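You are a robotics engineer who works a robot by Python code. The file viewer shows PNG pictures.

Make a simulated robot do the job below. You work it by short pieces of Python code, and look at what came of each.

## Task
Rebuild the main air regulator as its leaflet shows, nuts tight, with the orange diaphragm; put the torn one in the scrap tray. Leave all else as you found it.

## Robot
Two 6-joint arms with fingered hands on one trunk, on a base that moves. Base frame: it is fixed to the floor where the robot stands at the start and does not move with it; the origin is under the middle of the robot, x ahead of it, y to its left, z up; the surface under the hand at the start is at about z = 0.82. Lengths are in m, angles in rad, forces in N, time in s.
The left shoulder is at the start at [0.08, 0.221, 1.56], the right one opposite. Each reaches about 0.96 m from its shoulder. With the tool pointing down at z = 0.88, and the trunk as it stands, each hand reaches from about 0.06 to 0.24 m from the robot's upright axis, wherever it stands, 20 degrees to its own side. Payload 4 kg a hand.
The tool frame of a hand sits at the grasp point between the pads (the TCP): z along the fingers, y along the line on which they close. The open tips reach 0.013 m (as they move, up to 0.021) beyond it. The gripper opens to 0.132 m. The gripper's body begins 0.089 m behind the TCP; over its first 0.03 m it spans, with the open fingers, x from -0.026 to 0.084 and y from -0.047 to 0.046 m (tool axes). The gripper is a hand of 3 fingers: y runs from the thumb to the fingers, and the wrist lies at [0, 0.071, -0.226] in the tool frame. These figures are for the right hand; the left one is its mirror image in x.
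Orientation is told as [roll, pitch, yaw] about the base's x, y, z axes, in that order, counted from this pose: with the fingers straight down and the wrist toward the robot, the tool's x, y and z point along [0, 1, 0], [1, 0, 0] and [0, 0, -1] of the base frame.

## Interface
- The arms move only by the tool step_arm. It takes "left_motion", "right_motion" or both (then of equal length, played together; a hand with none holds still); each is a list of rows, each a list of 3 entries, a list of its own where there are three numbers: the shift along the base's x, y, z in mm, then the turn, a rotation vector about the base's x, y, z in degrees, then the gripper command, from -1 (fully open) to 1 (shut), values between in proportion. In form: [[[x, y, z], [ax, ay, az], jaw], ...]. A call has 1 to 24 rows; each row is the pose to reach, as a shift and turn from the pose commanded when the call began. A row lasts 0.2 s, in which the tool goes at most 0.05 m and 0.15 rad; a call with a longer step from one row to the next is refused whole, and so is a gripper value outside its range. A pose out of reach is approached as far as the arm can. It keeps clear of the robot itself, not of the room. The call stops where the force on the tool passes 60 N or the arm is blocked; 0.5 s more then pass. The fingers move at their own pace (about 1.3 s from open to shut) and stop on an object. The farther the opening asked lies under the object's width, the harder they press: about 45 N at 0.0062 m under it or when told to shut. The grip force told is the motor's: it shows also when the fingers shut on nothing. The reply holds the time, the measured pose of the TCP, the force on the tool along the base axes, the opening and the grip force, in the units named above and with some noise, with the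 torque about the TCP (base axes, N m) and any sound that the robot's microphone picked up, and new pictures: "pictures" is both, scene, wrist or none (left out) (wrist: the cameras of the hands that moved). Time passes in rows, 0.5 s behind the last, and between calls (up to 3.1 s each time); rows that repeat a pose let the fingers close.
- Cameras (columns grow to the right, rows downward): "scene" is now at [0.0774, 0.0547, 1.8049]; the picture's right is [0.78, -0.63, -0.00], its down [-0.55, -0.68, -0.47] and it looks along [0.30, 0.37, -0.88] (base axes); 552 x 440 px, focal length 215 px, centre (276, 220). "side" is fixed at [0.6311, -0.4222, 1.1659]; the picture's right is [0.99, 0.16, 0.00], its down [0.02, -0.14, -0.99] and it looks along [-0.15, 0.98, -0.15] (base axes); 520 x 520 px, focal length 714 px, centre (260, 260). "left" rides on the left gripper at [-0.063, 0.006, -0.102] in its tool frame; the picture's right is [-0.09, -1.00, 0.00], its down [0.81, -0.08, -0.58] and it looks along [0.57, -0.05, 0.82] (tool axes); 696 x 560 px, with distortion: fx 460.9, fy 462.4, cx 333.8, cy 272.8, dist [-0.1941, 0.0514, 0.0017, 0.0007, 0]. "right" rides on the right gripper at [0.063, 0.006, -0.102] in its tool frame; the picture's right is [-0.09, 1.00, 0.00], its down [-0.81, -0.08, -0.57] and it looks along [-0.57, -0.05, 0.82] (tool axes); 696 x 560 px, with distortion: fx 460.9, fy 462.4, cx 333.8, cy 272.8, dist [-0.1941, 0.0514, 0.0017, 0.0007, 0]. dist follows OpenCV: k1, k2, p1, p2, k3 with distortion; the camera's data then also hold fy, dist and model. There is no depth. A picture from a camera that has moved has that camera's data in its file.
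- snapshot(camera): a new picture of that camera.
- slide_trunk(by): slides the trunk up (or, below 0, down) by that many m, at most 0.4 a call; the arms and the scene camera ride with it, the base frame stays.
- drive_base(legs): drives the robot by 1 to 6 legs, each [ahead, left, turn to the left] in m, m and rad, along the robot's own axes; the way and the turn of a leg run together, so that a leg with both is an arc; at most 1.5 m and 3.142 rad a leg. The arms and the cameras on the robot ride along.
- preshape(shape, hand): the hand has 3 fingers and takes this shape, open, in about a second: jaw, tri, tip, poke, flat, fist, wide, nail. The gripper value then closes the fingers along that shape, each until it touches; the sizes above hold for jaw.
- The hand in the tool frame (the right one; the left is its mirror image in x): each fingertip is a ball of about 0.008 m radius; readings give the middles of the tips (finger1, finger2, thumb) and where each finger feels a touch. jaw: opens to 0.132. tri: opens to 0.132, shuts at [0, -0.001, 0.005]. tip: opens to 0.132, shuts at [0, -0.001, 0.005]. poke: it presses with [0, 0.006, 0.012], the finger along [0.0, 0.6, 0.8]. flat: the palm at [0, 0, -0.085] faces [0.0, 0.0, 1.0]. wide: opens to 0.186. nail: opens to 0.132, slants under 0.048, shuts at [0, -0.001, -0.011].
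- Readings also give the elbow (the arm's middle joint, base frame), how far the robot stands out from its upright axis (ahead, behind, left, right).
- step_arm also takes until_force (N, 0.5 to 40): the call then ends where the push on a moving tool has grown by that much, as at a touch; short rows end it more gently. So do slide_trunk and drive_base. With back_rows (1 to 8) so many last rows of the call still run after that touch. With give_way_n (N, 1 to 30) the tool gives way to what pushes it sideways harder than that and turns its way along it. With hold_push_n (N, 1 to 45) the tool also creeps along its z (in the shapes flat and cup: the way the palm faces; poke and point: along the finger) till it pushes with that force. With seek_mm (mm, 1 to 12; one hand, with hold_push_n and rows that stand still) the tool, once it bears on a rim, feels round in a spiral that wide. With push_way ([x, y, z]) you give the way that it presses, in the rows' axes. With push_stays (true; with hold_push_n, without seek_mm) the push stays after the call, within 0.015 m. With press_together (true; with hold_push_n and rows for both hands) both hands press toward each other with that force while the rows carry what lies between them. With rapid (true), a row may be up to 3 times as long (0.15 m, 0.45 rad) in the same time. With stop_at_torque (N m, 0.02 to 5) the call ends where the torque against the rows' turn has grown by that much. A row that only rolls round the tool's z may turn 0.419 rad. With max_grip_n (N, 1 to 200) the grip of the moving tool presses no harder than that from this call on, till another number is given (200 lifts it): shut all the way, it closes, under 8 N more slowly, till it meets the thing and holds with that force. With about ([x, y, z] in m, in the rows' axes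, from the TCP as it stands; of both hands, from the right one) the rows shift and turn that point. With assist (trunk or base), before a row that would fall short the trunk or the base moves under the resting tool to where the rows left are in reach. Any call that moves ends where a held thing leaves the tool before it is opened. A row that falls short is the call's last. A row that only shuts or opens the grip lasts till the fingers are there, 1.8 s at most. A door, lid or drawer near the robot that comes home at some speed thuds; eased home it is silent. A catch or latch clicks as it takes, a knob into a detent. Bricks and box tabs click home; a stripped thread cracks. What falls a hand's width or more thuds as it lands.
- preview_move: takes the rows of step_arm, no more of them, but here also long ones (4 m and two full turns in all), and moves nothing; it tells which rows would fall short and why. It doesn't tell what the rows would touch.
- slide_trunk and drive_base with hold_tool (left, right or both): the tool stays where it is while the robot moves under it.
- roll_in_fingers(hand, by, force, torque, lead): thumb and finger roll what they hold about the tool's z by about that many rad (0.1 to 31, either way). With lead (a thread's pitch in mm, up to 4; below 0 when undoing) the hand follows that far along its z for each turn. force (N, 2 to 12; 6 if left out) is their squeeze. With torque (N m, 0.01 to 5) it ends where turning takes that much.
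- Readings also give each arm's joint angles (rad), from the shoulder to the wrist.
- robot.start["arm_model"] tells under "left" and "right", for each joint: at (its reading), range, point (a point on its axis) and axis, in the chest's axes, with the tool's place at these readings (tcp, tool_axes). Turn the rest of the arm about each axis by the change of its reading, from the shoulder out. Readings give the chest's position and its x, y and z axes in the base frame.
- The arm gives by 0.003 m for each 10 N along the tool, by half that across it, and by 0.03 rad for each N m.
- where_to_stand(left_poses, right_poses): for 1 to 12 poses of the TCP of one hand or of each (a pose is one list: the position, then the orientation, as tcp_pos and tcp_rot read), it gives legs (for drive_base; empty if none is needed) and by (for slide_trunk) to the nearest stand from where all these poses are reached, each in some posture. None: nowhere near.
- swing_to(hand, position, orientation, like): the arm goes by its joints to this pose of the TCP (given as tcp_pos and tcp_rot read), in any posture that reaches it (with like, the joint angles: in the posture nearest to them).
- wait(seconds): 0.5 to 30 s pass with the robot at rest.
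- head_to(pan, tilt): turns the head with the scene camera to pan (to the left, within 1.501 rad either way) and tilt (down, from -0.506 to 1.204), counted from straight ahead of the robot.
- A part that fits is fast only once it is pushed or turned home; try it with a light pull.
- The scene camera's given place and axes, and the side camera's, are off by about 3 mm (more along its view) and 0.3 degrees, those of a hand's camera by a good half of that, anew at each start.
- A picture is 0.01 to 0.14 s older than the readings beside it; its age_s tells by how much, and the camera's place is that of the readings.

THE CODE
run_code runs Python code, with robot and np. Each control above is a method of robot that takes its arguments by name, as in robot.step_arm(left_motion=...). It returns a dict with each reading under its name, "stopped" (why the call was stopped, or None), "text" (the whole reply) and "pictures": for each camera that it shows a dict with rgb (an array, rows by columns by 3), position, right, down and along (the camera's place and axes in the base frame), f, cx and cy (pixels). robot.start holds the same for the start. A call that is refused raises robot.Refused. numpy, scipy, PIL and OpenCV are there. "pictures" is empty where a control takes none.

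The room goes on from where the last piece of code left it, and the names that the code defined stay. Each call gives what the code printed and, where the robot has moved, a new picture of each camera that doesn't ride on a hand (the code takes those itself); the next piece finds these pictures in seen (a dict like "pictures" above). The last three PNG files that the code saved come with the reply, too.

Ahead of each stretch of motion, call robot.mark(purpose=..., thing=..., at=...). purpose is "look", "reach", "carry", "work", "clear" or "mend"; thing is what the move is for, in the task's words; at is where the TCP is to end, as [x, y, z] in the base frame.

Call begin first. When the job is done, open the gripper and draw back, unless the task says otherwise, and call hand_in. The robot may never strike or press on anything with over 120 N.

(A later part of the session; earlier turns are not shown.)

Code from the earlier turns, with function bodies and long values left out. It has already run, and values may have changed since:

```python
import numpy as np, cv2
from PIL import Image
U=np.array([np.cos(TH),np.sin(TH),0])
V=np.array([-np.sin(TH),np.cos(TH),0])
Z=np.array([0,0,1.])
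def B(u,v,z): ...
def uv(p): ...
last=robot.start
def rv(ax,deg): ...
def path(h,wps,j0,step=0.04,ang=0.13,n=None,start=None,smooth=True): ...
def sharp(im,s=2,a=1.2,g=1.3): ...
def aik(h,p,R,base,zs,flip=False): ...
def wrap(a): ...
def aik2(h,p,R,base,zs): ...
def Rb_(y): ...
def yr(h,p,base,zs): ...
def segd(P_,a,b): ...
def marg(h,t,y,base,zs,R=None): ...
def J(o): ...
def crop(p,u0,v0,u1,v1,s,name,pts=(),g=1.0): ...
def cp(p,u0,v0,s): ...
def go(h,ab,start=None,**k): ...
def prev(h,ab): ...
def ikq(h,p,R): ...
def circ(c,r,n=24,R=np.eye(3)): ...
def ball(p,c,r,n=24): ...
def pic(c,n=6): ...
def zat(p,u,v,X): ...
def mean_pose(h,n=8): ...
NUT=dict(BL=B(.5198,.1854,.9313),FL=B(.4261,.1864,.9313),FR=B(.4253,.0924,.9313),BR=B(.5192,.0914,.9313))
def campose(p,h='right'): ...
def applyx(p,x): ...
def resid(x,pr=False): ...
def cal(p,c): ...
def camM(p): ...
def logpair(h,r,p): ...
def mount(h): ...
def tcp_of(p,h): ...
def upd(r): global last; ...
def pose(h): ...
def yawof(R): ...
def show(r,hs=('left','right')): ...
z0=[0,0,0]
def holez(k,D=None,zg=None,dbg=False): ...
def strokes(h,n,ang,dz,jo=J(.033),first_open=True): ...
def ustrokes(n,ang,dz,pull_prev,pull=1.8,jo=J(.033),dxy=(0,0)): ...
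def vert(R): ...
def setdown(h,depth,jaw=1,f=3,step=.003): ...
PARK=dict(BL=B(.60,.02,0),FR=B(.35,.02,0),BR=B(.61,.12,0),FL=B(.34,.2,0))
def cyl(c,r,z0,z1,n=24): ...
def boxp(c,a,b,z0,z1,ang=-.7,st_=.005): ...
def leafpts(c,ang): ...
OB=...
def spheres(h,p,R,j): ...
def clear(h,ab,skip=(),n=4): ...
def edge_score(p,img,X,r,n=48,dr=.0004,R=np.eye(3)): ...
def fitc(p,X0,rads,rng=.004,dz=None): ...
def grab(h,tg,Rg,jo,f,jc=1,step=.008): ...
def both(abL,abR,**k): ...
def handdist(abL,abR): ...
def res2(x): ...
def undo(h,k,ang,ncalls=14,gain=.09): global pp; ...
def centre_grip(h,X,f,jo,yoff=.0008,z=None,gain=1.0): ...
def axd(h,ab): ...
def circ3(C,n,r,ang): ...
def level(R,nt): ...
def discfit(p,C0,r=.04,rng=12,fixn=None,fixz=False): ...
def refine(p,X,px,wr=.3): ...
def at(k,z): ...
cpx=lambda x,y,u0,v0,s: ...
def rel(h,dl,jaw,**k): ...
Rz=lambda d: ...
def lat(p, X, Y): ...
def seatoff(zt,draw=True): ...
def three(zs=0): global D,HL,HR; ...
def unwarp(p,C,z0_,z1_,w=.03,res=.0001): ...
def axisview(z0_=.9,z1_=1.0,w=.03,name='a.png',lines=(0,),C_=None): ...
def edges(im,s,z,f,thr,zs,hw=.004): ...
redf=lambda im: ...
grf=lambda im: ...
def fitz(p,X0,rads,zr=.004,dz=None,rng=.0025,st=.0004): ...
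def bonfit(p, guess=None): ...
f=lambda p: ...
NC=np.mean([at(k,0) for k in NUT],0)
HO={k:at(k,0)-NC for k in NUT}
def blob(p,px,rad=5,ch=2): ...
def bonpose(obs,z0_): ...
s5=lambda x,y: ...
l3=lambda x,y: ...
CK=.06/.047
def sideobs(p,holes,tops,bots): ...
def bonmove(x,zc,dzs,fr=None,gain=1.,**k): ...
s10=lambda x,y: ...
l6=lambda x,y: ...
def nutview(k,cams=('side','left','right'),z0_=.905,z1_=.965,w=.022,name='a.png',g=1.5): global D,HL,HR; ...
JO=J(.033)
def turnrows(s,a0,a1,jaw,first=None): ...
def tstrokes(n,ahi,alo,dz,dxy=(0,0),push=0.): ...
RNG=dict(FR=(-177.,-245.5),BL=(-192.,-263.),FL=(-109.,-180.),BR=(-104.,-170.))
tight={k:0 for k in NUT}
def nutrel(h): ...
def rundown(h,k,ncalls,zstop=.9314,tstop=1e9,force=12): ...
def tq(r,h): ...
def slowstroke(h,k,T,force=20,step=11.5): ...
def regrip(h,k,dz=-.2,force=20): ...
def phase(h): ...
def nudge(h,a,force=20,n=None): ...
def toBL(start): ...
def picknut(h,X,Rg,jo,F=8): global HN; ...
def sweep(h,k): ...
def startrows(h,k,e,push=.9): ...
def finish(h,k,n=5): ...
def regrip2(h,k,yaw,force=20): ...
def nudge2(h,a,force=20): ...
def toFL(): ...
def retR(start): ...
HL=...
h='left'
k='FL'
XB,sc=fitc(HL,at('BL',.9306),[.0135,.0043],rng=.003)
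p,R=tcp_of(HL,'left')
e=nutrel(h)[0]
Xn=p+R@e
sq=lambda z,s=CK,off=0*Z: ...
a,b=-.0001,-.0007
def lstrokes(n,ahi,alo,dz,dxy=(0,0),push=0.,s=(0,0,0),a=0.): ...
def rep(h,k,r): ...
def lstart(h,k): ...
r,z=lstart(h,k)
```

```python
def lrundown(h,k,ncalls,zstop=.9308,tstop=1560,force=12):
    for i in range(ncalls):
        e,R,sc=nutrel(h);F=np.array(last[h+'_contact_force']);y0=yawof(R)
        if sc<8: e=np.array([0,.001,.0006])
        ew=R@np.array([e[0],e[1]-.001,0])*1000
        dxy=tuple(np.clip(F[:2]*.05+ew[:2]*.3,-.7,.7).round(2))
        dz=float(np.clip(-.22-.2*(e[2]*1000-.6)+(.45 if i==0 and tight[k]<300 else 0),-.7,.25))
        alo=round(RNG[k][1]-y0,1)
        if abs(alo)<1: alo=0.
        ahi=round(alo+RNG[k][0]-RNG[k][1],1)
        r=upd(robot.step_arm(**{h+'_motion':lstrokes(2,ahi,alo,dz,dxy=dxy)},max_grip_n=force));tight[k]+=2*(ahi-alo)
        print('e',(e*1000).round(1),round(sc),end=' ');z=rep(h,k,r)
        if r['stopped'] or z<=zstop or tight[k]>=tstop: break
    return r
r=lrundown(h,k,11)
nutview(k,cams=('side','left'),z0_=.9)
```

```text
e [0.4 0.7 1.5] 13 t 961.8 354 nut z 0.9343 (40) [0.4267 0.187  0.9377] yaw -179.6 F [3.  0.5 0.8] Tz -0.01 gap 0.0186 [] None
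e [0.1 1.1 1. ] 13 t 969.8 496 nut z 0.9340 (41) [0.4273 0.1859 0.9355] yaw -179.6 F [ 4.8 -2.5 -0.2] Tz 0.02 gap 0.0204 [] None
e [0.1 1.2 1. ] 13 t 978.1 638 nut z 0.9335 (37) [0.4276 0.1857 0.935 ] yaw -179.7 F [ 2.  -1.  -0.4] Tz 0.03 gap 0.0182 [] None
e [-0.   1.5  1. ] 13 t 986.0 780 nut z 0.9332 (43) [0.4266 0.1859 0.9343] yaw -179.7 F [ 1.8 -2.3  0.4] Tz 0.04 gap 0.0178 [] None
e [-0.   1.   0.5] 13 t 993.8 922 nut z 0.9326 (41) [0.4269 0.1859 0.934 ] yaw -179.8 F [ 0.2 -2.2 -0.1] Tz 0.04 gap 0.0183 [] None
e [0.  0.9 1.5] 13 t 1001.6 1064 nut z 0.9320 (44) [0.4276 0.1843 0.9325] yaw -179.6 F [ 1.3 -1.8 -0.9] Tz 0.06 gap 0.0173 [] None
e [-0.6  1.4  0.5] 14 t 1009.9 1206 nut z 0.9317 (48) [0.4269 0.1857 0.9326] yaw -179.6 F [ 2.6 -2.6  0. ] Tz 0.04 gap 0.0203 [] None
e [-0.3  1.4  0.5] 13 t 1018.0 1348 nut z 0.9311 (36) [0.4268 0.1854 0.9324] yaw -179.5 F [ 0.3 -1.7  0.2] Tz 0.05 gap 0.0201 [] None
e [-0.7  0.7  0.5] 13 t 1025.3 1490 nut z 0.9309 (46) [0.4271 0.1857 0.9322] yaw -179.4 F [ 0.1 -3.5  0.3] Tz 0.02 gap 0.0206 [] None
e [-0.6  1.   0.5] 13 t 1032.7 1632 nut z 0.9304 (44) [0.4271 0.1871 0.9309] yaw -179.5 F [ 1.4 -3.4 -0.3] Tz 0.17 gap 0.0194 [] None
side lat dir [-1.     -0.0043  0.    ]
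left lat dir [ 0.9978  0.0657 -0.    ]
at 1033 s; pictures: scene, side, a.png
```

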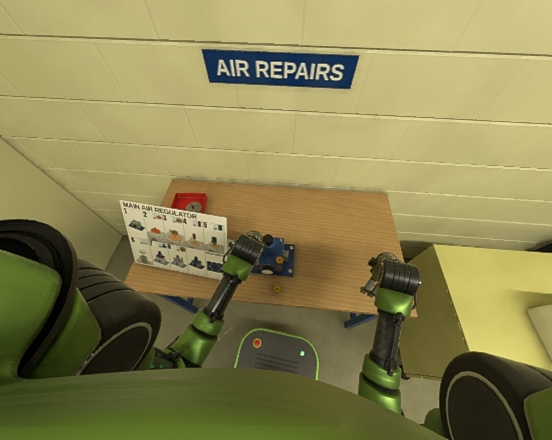

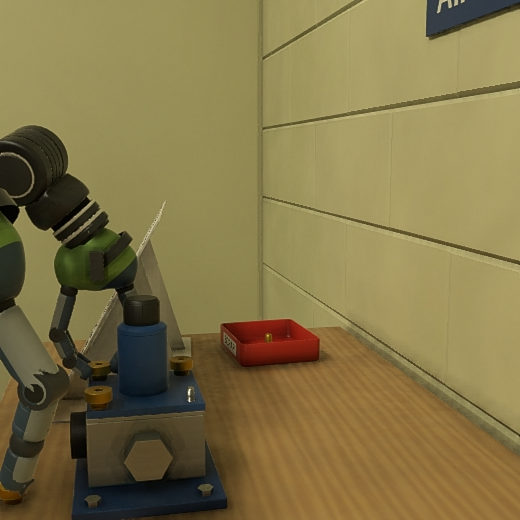

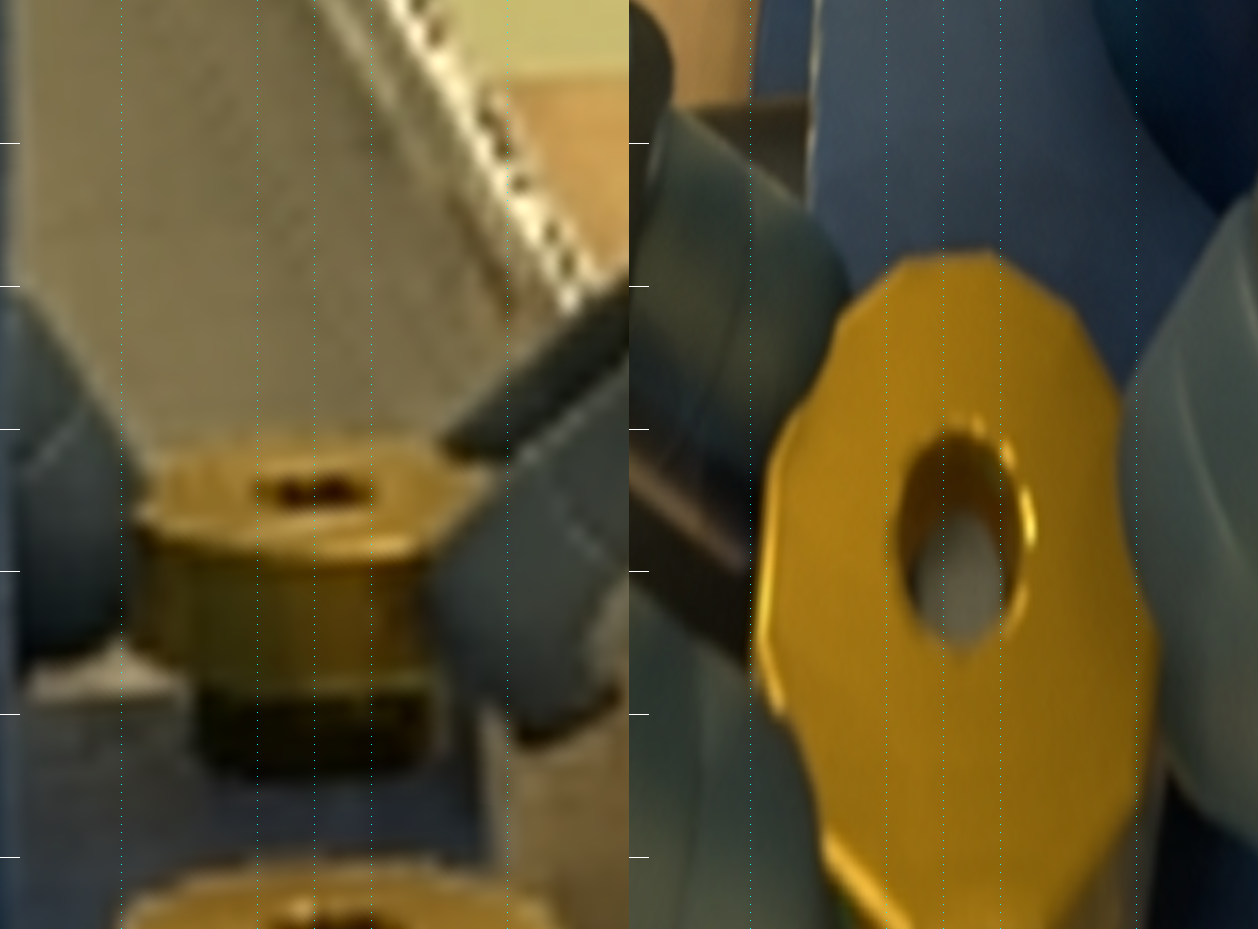

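```python
pA=phase(h);print(pA[:2])
r=regrip2(h,k,-135)
ph0=phase(h);print(ph0[:2],nutrel(h)[0])
r,ph=nudge(h,-10);print(r[h+'_touch'])
Image.fromarray(np.hstack([crop(q[2],240,140,430,320,4,None,g=1.4) for q in (ph0,ph)])).save('a.png')
```

```text
(np.float64(9.0), np.float64(30.1))
t 1035.7 1632 nut z 0.9301 (35) [0.4278 0.1872 0.9305] yaw -135.2 F [1.2 1.4 0.2] Tz 0.06 gap 0.0197 [] None
(np.float64(9.0), np.float64(24.0)) [ 0.0003  0.0016 -0.    ]
t 1036.7 yaw -144.9 phase (np.float64(3.0), np.float64(21.9)) T [-0.02, -0.02, 0.22] F [-1.3, 2.8, 0.0] None [('left_mean force', [1.02, 2.06, 0.27])]
[[-0.0091, 0.0112, 0.0038], [0.0098, 0.0136, 0.0049], [0.0009, -0.0124, 0.0038]]
at 1037 s; pictures: scene, side, a.png
```

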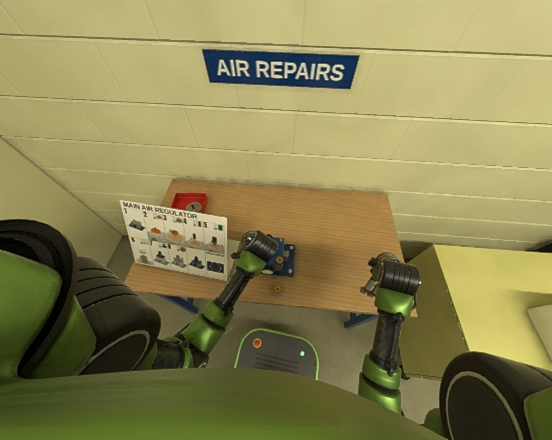

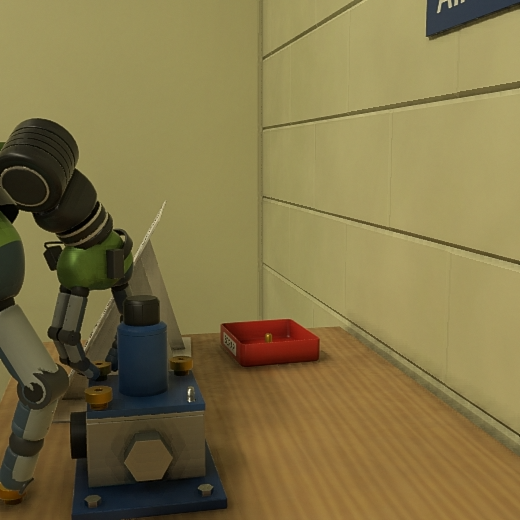

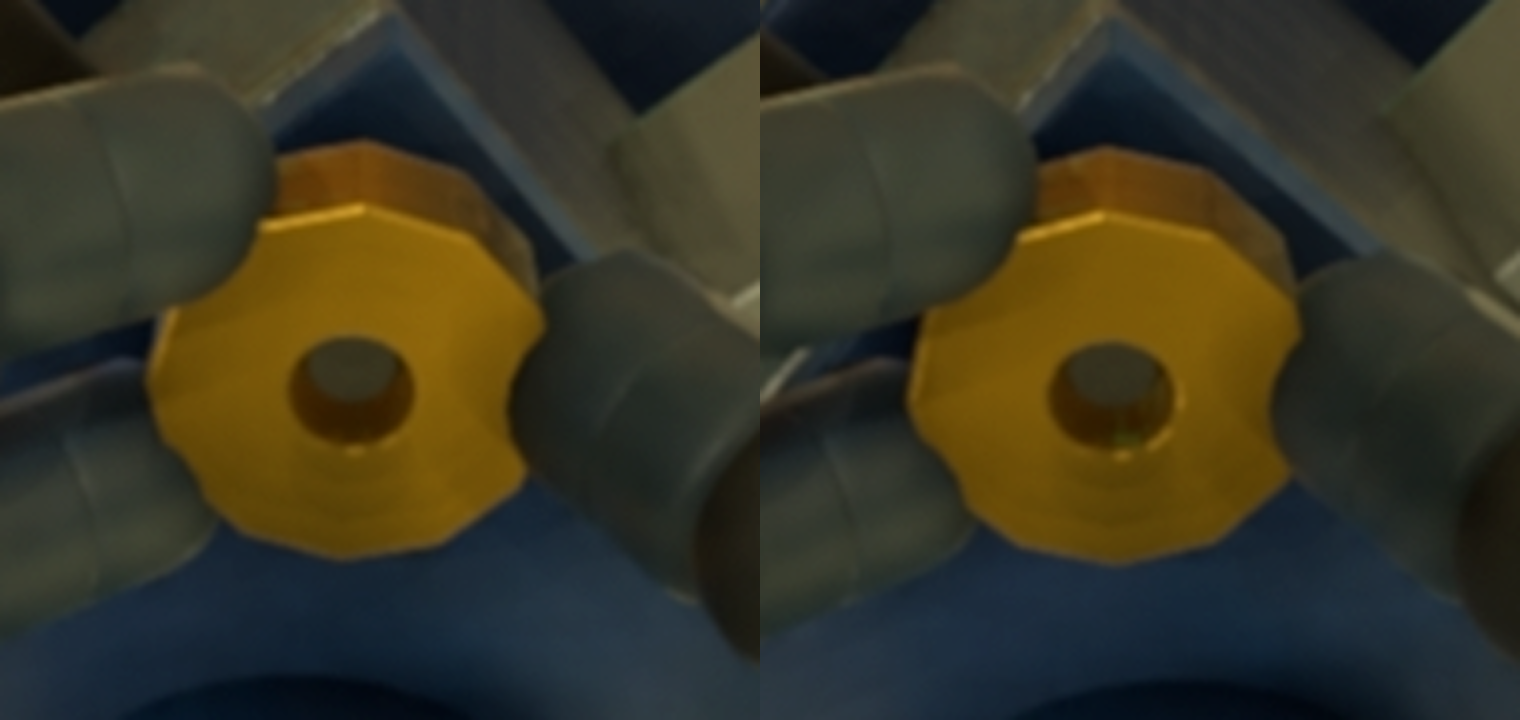

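```python
r,ph=nudge(h,-10);print(r[h+'_touch'])
Image.fromarray(np.hstack([crop(q[2],240,140,430,320,4,None,g=1.4) for q in (ph0,ph)])).save('a.png')
```

```text
t 1037.6 yaw -154.8 phase (np.float64(0.0), np.float64(21.3)) T [0.03, 0.02, 0.26] F [-1.0, 5.5, -0.1] None [('left_mean force', [-0.18, 5.2, 0.28])]
[[-0.0079, 0.0114, 0.0038], [0.0097, 0.013, 0.0052], [0.0022, -0.0117, 0.0048]]
at 1038 s; pictures: scene, side, a.png
```

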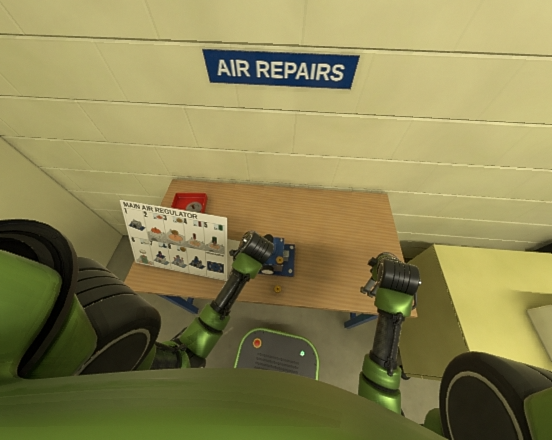

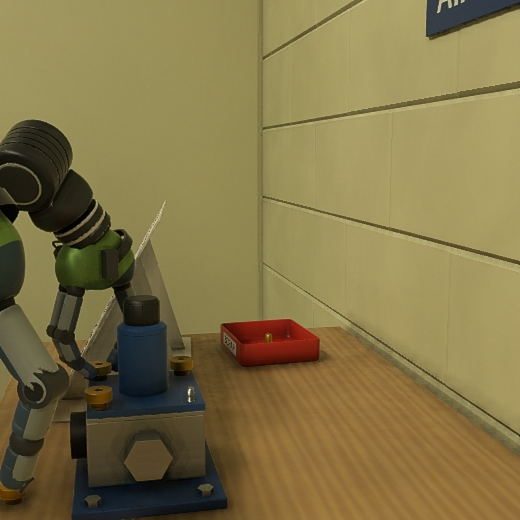

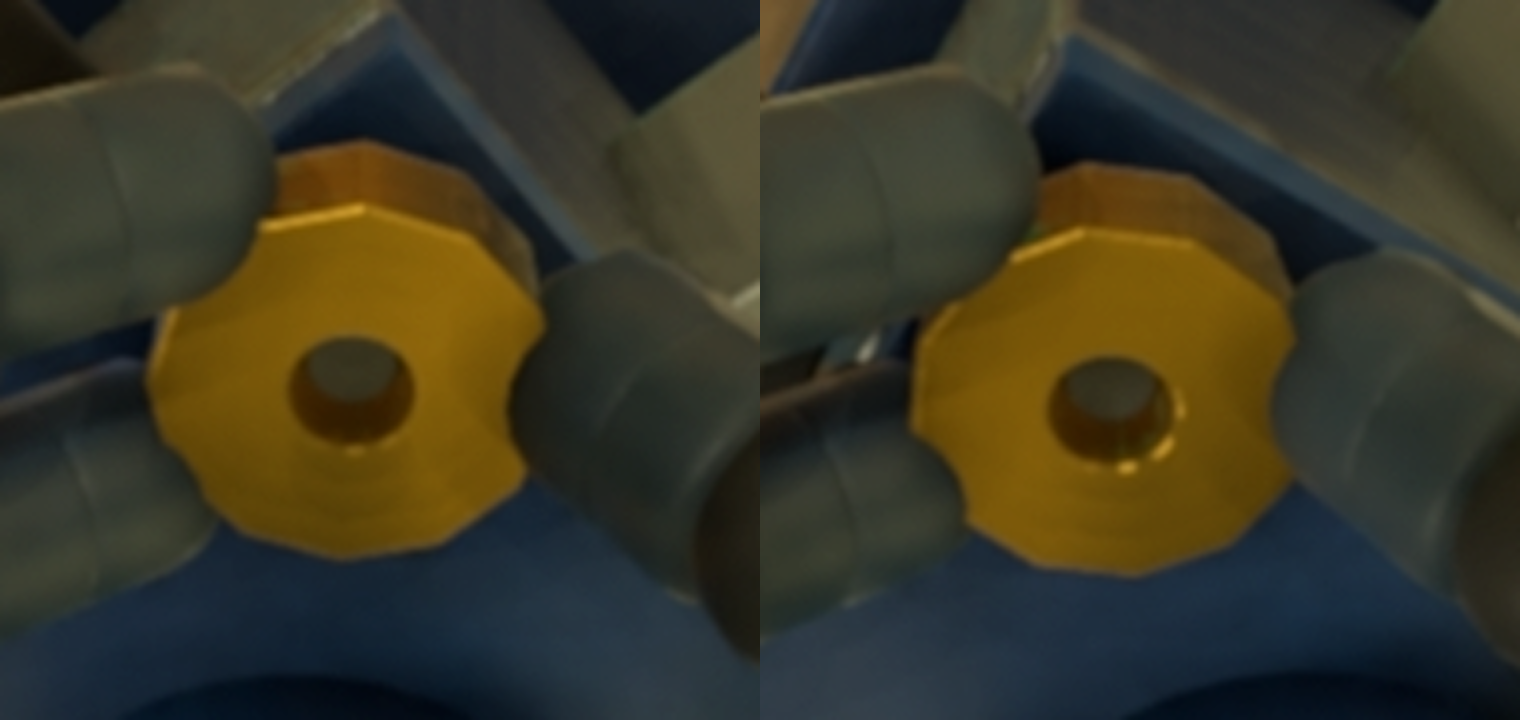

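```python
F=np.array(last[h+'_contact_force']);s=[round(F[0]*.12,2),round(F[1]*.12,2),0]
r=upd(robot.step_arm(left_motion=[[s,z0,1],[s,[0,0,-4],1],[s,[0,0,-8],1],[s,[0,0,-8],1],[s,[0,0,-8],1]],max_grip_n=30));tight[k]+=8
ph=phase(h);print(r['time_s'],yawof(pose(h)[1]),ph[:2],r[h+'_torque'],r[h+'_contact_force'],r[h+'_finger_force'],r[h+'_touch'],r['stopped'],[l for l in r['text'].split('\n') if not l.startswith(('left','right'))][7:])
Image.fromarray(np.hstack([crop(q[2],240,140,430,320,4,None,g=1.4) for q in (ph0,ph)])).save('a.png')
```

```text
1038.8 -162.54471980607383 (np.float64(28.0), np.float64(17.5)) [-0.03, -0.01, 0.3] [-0.7, 7.5, -0.2] 30.2 [[-0.0074, 0.0094, 0.0036], [0.0093, 0.0139, 0.0048], [0.0023, -0.0127, 0.0028]] None []
at 1039 s; pictures: scene, side, a.png
```

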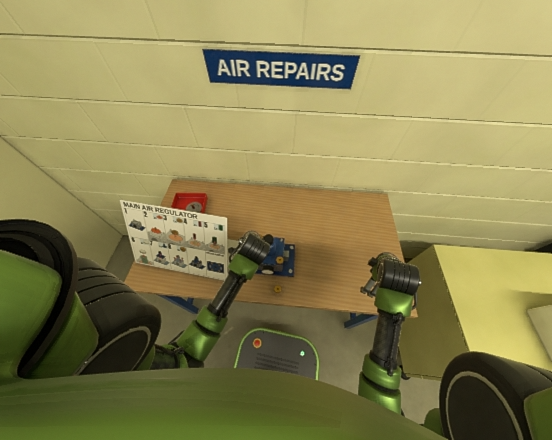

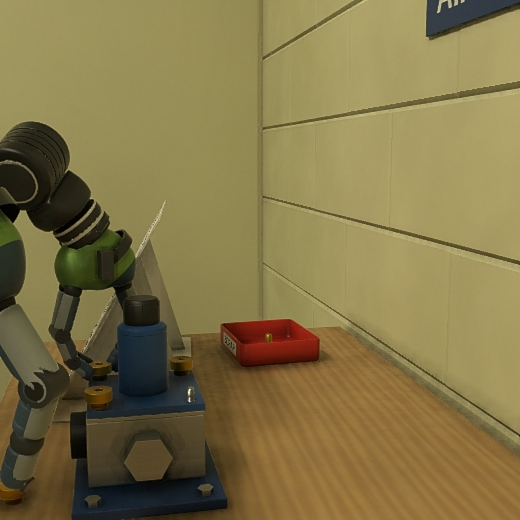

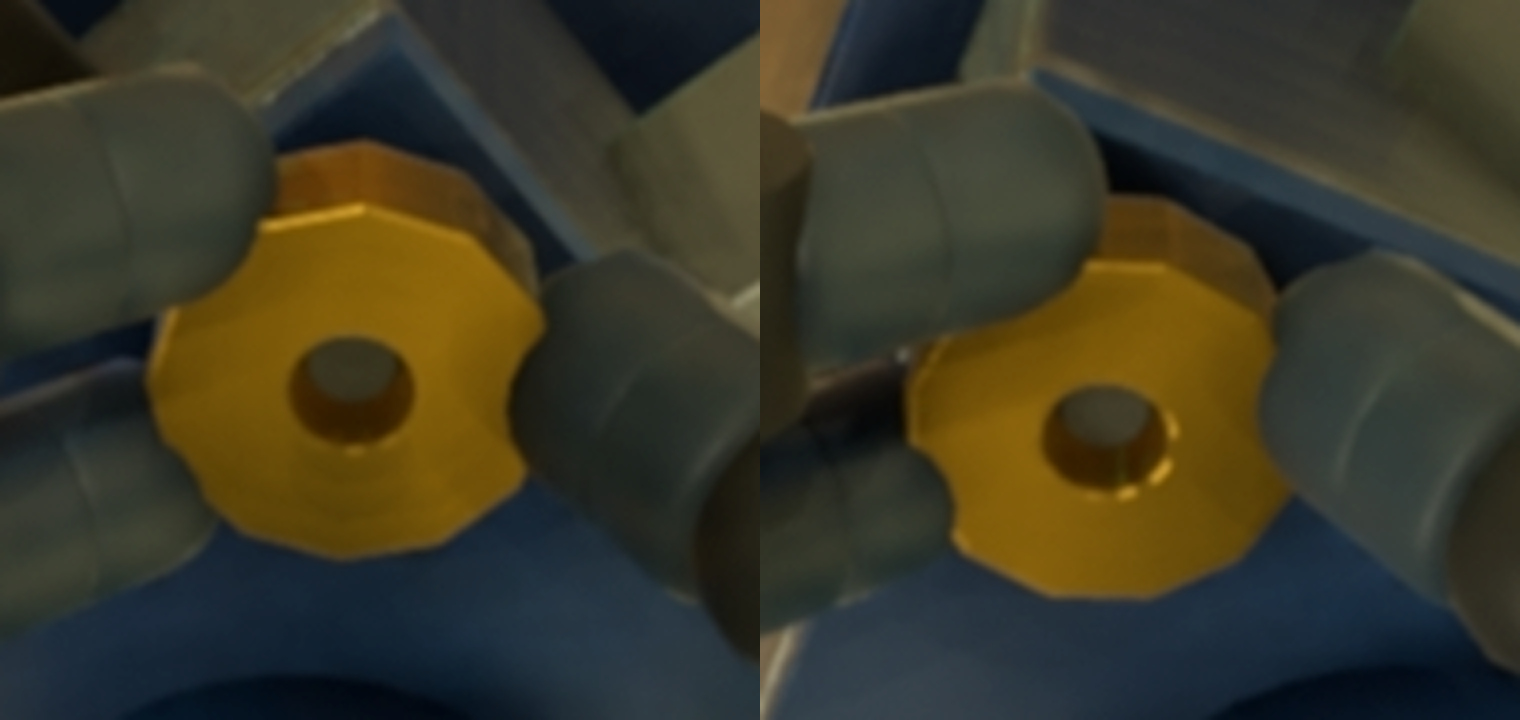

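```python
OB['nFLs']=cyl(NUT['FL'],.0137,.912,.931)
pL,RL=pose('left');j1=J(.037);jo=J(.042)
tg=PARK['BR'].copy();tg[2]=.862
ab1=[(pL,RL,j1),(pL+Z*.01-V*.001,RL,j1),(pL+Z*.026+B(-.006,.002,0),RL,j1)]
def toBR(start): return path('left',[(B(.368,.165,.955),Rb_(-152),jo),(tg+Z*.03+V*.006,Rb_(-140),jo),(tg,Rb_(-140),jo)],j1,start=start,step=.04)
ab2=toBR(ab1[-1][:2])
for ab in (ab1,ab2): print(len(ab),clear('left',ab))
ok=prev('left',ab1+ab2);print(handdist(ab1+ab2,[(*pose('right'),J(.06))]))
if ok and clear('left',ab2)[0][0]>.01:
    robot.mark(purpose='clear',thing='nut (front left)',at=ab1[-1][0].tolist())
    r=go('left',ab1);show(r,['left'])
    robot.mark(purpose='reach',thing='nut (back right)',at=PARK['BR'].tolist())
    r=go('left',toBR(None));show(r,['left'])
    HL=pic('left',6);D=pic('side',12)
    X,sc=fitz(HL,PARK['BR'],[.0135,.0043],rng=.005,zr=.003,st=.001);print(uv(X),sc)
    crop(HL,180,60,520,340,3,'a.png',[circ(X,.0135,20),circ(X,.0043,10)])
```

```text
3 [(0.004, 'nFLs', 'tip', 0), (0.005, 'plate', 'tip', 0), (0.012, 'body', 'tip', 0), (0.013, 'studs', 'tip', 0)]
7 [(0.012, 'body', 'k1', 6), (0.012, 'nFLs', 'tip', 0), (0.016, 'nBR', 'tip', 6), (0.018, 'studs', 'tip', 0)]
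10 every row is in reach
(np.float64(0.164), 8, 'wrist', 'fore')
t 1042.0 stopped: None
left uvz [0.4202 0.19   0.9573] tilt [0.03 0.27] yaw -163.4 F [ 0.1 -0.5 -0.4] T [0.01, -0.02, 0.01] gap 0.0376 gf 0.1 q [-0.34 -0.26  2.17 -0.47 -1.38 -2.42]
t 1044.0 stopped: None
left uvz [0.3368 0.0908 0.8595] tilt [ 0.15 -0.14] yaw -139.8 F [0.  0.9 0.1] T [0.0, 0.0, -0.01] gap 0.0421 gf 0.1 q [-0.83 -0.22  1.84 -0.7  -1.66 -1.54]
[0.3367 0.0927 0.8383] 12.743007706148244
at 1044 s; pictures: scene, side, a.png
```

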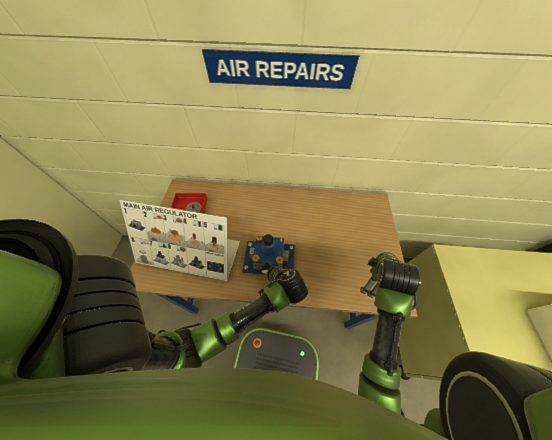

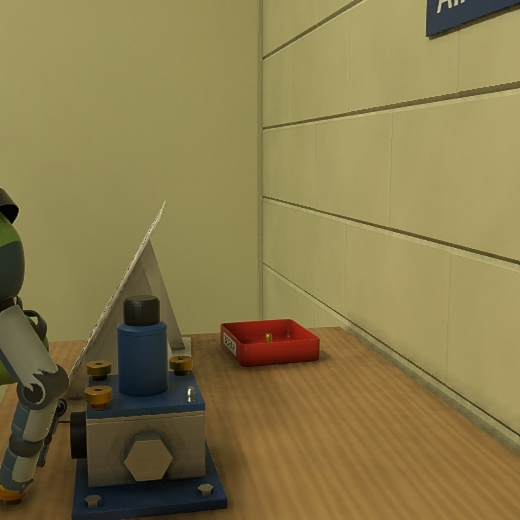

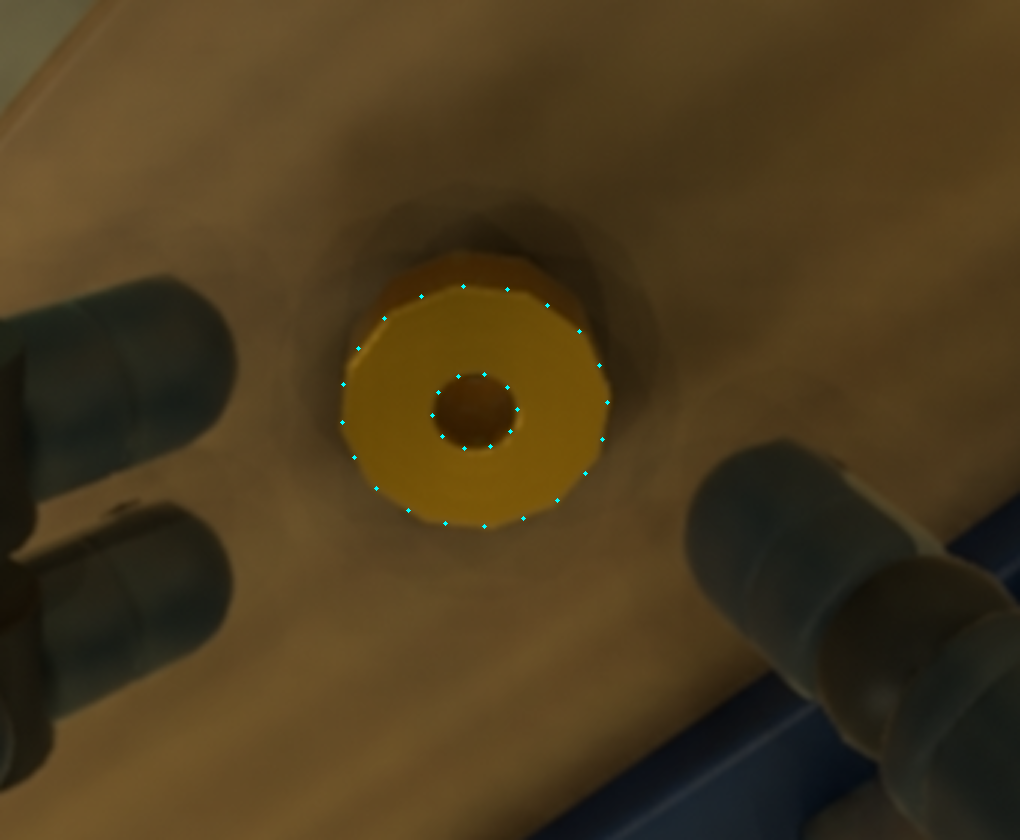

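```python
h='left';k='BR'
print(clear(h,[(X+Z*.0006,Rb_(-140),J(.039))],skip=('nBR',)))
en=picknut(h,X,Rb_(-140),jo)
OB.pop('nBR');p0,R_=pose(h);Rg=Rb_(-106)
tg=at(k,.9495)-Rg@np.array([en[0],en[1],0])
ab=path(h,[(p0+Z*.05-U*.002,R_,1),(B(.385,.045,.955),Rb_(-135),1),(B(.47,.04,.962),Rb_(-118),1),(tg+Z*.008-B(.003,.014,0),Rg,1),(tg,Rg,1)],1,step=.03)
print(len(ab),clear(h,ab),axd(h,ab));prev(h,ab);sweep(h,k);print(handdist(ab,[(*pose('right'),J(.06))]))
for p,R,j in ab: print(uv(p),end=' ')
```

```text
[(0.008, 'body', 'k1', 0), (0.035, 'plate', 'k1', 0), (0.037, 'nFRs', 'palm', 0), (0.049, 'studs', 'k1', 0)]
t 1045.0 stopped: None
left uvz [0.3385 0.0934 0.8436] tilt [ 0.22 -0.04] yaw -139.8 F [0.3 0.5 1. ] T [-0.03, 0.01, 0.01] gap 0.0346 gf 0.1 q [-0.82 -0.22  1.79 -0.7  -1.62 -1.52]
[0.3374 0.0936 0.8388] 13.634555505687306 [-0.0008  0.0007  0.0048]
t 1046.8 stopped: None
left uvz [0.3363 0.0946 0.8394] tilt [ 0.19 -0.1 ] yaw -139.8 F [0.8 0.1 0.8] T [0.0, 0.0, -0.05] gap 0.0199 gf 4.2 q [-0.82 -0.22  1.78 -0.7  -1.61 -1.51]
   left_mean force : [0.08, -0.35, 0.15]
   left_touch : [[-0.0065, 0.0099, 0.0051], [0.0069, 0.0122, 0.0051], [0.0002, -0.014, 0.004]]
   right_mean force : [0.1, 0.1, -0.03]
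[[-0.0124, 0.0142, 0.0051], [0.012, 0.0178, 0.0048], [0.0004, -0.021, 0.0037]]
[0.3373 0.0944 0.8385] 14.202511798134864 [ 0.0007 -0.0006  0.0009]
13 [(0.013, 'body', 'k1', 0), (0.015, 'studs', 'tip', 12), (0.019, 'bonnet', 'k2', 12), (0.024, 'nFRs', 'k2', 4)] [0.259, 0.266, 0.273, 0.271, 0.266, 0.26, 0.252, 0.241, 0.231, 0.221, 0.207, 0.195, 0.189]
13 every row is in reach
[(0.005, 'bonnet', 'k2', 8), (0.007, 'plate', 'tip', 8), (0.014, 'body', 'tip', 8), (0.031, 'nFRs', 'k2', 7), (0.035, 'nBLs', 'k2', 0)] (np.float64(0.17), 2, 'wrist', 'box') [0.186, 0.188, 0.19, 0.192, 0.193, 0.193, 0.189, 0.184, 0.178]
(np.float64(0.094), 6, 'wrist', 'wrist')
[0.3353 0.0949 0.8533] [0.3344 0.0948 0.879 ] [0.3357 0.0921 0.901 ] [0.3454 0.0792 0.9231] [0.3614 0.0618 0.942 ] [0.3802 0.0473 0.9537] [0.4016 0.0403 0.9575] [0.4291 0.037  0.9602] [0.4564 0.0376 0.9617] [0.4782 0.0431 0.9619] [0.5011 0.0586 0.9603] [0.5154 0.0789 0.9565] [0.5173 0.0899 0.9495]
at 1047 s; pictures: scene, side, a.png
```

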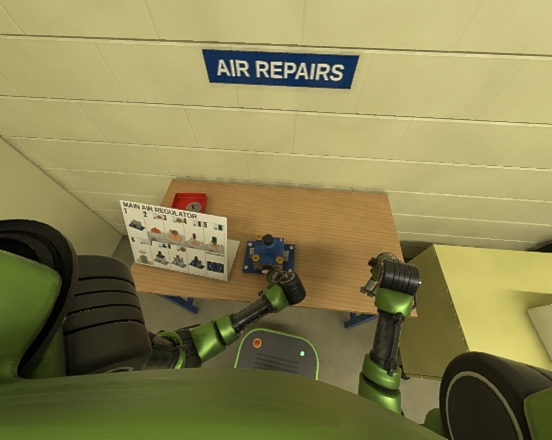

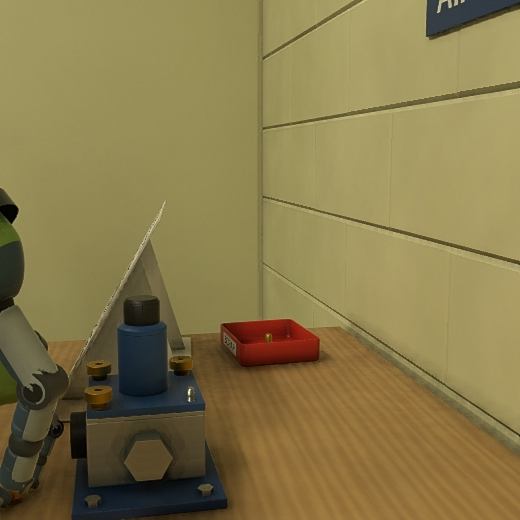

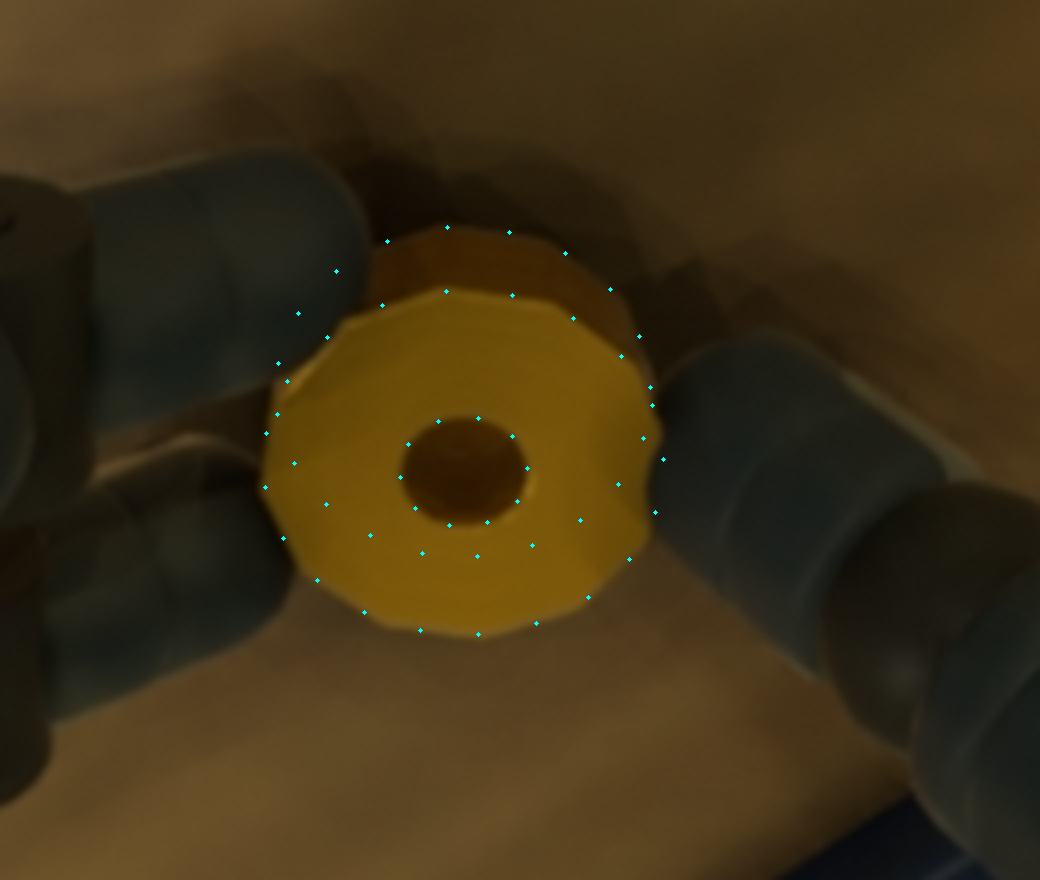

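```python
robot.mark(purpose='carry',thing='nut (back right)',at=at(k,.936).tolist())
r=go(h,ab,max_grip_n=9);show(r,[h]);print(r['left_fingertips'])
nutview(k,cams=('side','left'),z0_=.9)
e=nutrel(h)[0];p,R=tcp_of(HL,'left');print(e,'nut',(uv(p+R@e-at(k,0))*1000).round(2))
sq=lambda z,s=.0605/.047:np.vstack([np.linspace(NC+HO[a]*s+Z*z,NC+HO[b]*s+Z*z,40) for a,b in (('FR','BR'),('BR','BL'))])
crop(HL,150,0,550,400,3,'b.png',[sq(.912),circ(at('BR',.912),.004,10)],g=1.5);
```

```text
t 1050.0 stopped: None
left uvz [0.5192 0.09   0.9503] tilt [-0.14  0.04] yaw -106.2 F [ 0.  -1.3  0. ] T [0.0, 0.01, 0.0] gap 0.02 gf 6.1 q [-0.48  0.26  1.56 -0.72 -1.97 -1.5 ]
   left_touch : [[-0.0066, 0.01, 0.0055], [0.0077, 0.0127, 0.0054], [0.0001, -0.0132, 0.004]]
[[-0.0124, 0.0142, 0.0051], [0.0121, 0.0176, 0.0054], [0.0005, -0.0188, 0.0037]]
side lat dir [-0.9923  0.1235  0.    ]
left lat dir [0.1927 0.9813 0.    ]
[0.0015 0.0003 0.002 ] nut [  2.38  -1.07 948.33]
at 1050 s; pictures: scene, side, a.png, b.png
```

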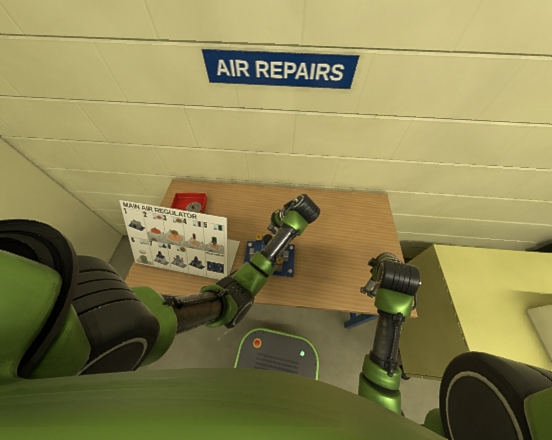

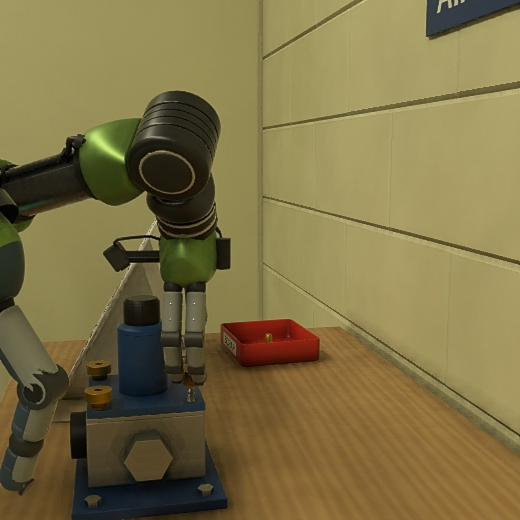

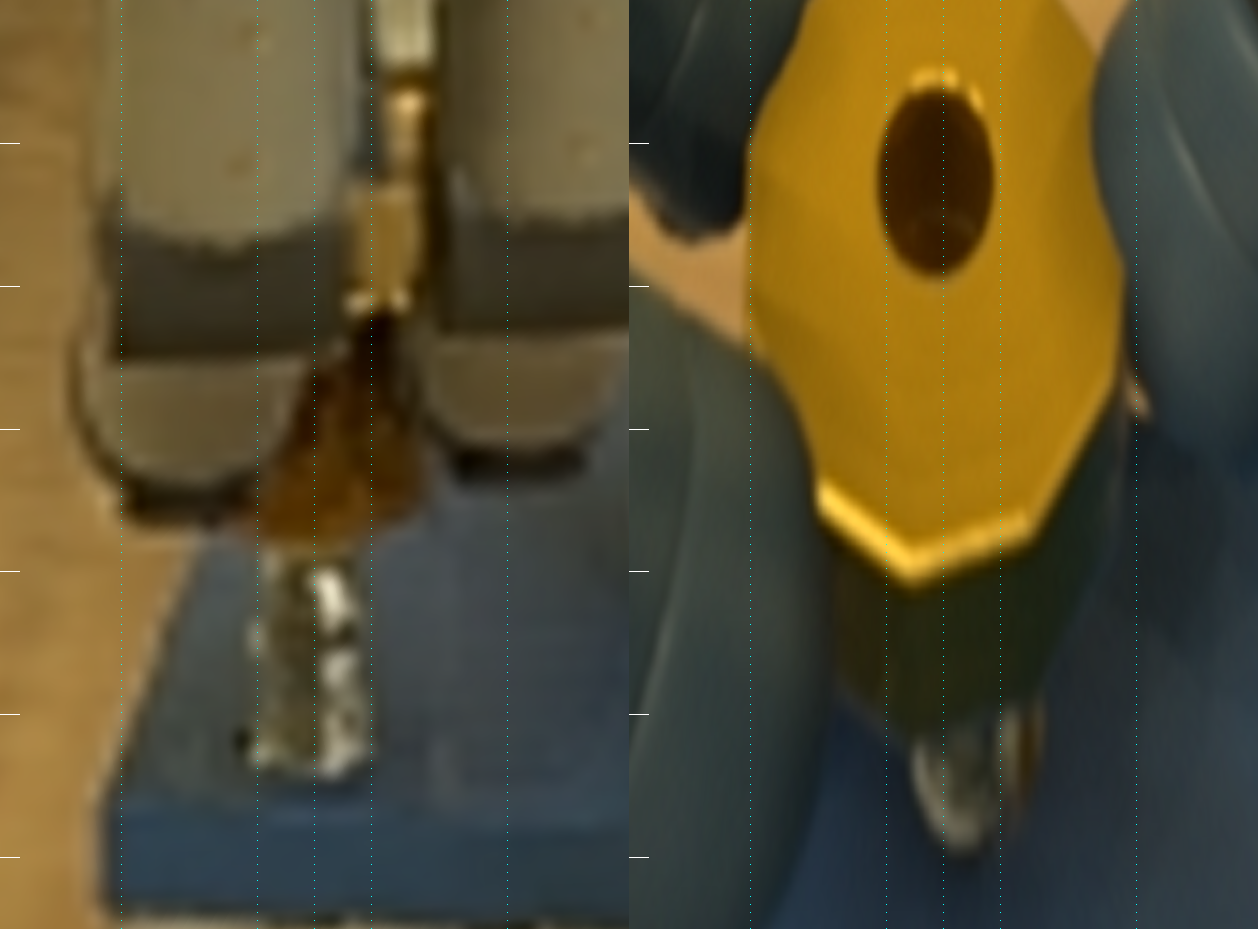

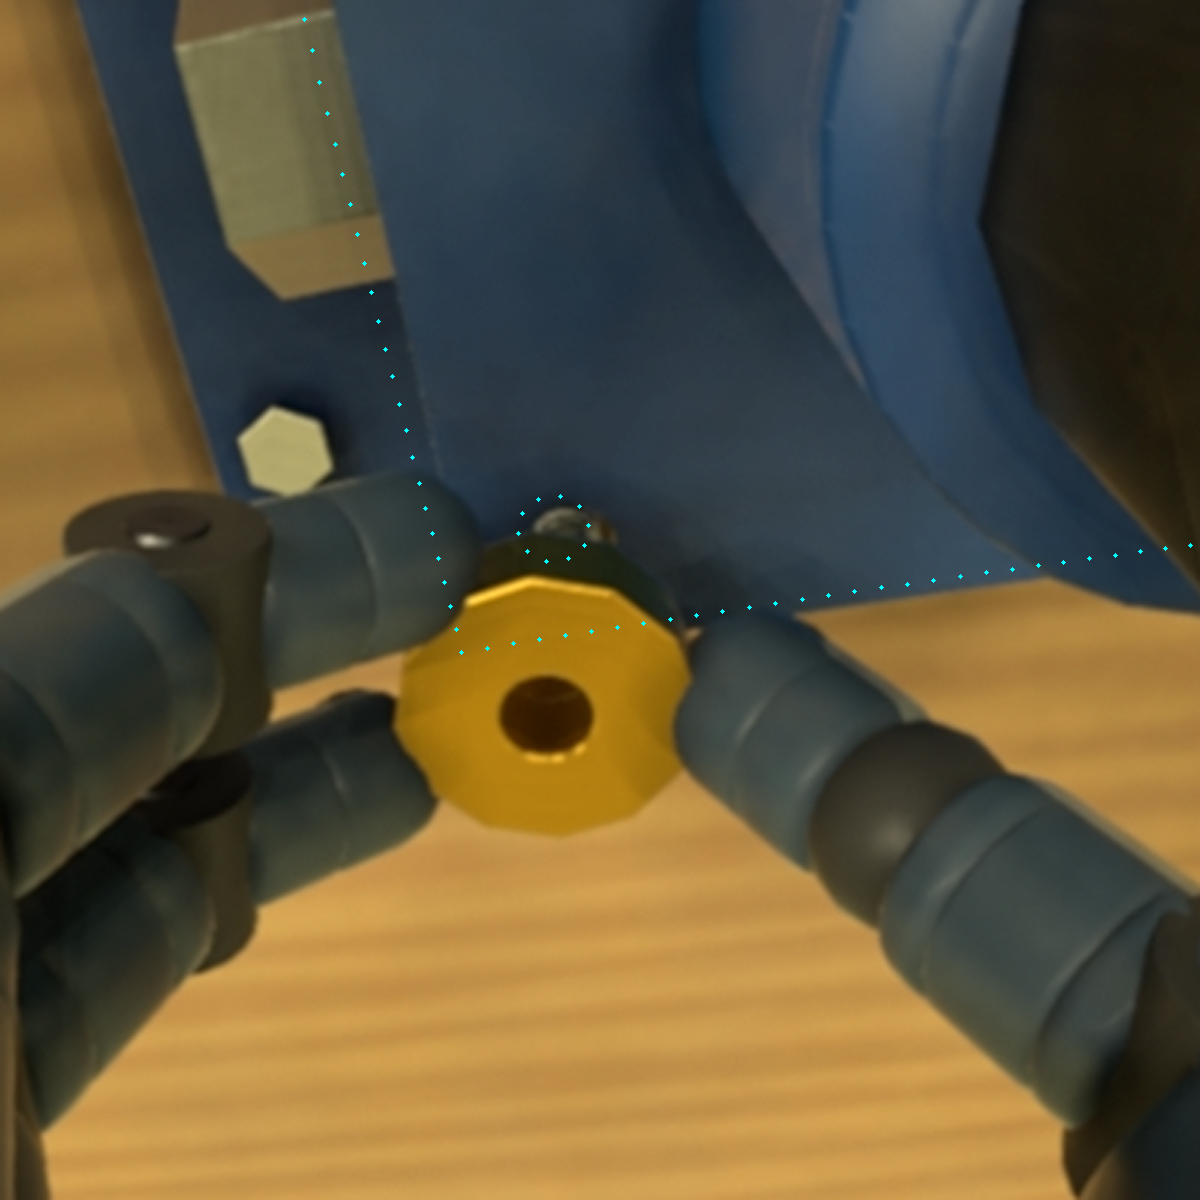

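```python
a,b=-.0006,.0022
r=rel(h,[(a,b,0),(a,b,-.0015),(a,b,-.003),(a,b,-.0045),(a,b,-.0065),(a,b,-.0085),(a,b,-.0105),(a,b,-.0125),(a,b,-.014),(a,b,-.0155)],1,until_force=3);show(r,[h])
nutview(k,cams=('side','left'),z0_=.9);print(nutrel(h)[0])
```

```text
t 1052.5 stopped: stopped in row 10 (left hand): the force on the tool changed by as much as was asked; the commanded pose now lies on the row's line, as far along as the tool got
left uvz [0.5171 0.0914 0.9369] tilt [-0.07 -0.03] yaw -106.2 F [ 0.7 -0.8 -0.5] T [0.0, -0.02, 0.01] gap 0.0191 gf 8.9 q [-0.48  0.25  1.54 -0.72 -1.94 -1.47]
   left_touch : [[-0.0077, 0.0106, 0.0055], [0.0073, 0.0132, 0.0054], [-0.0006, -0.0131, 0.0035]]
   stopped in row 10 (left hand) : the force on the tool changed by as much as was asked; the commanded pose now lies on the row's line, as far along as the tool got
side lat dir [-0.9923  0.1235  0.    ]
left lat dir [0.2091 0.9779 0.    ]
[0.0011 0.0004 0.001 ]
at 1053 s; pictures: scene, side, a.png
```

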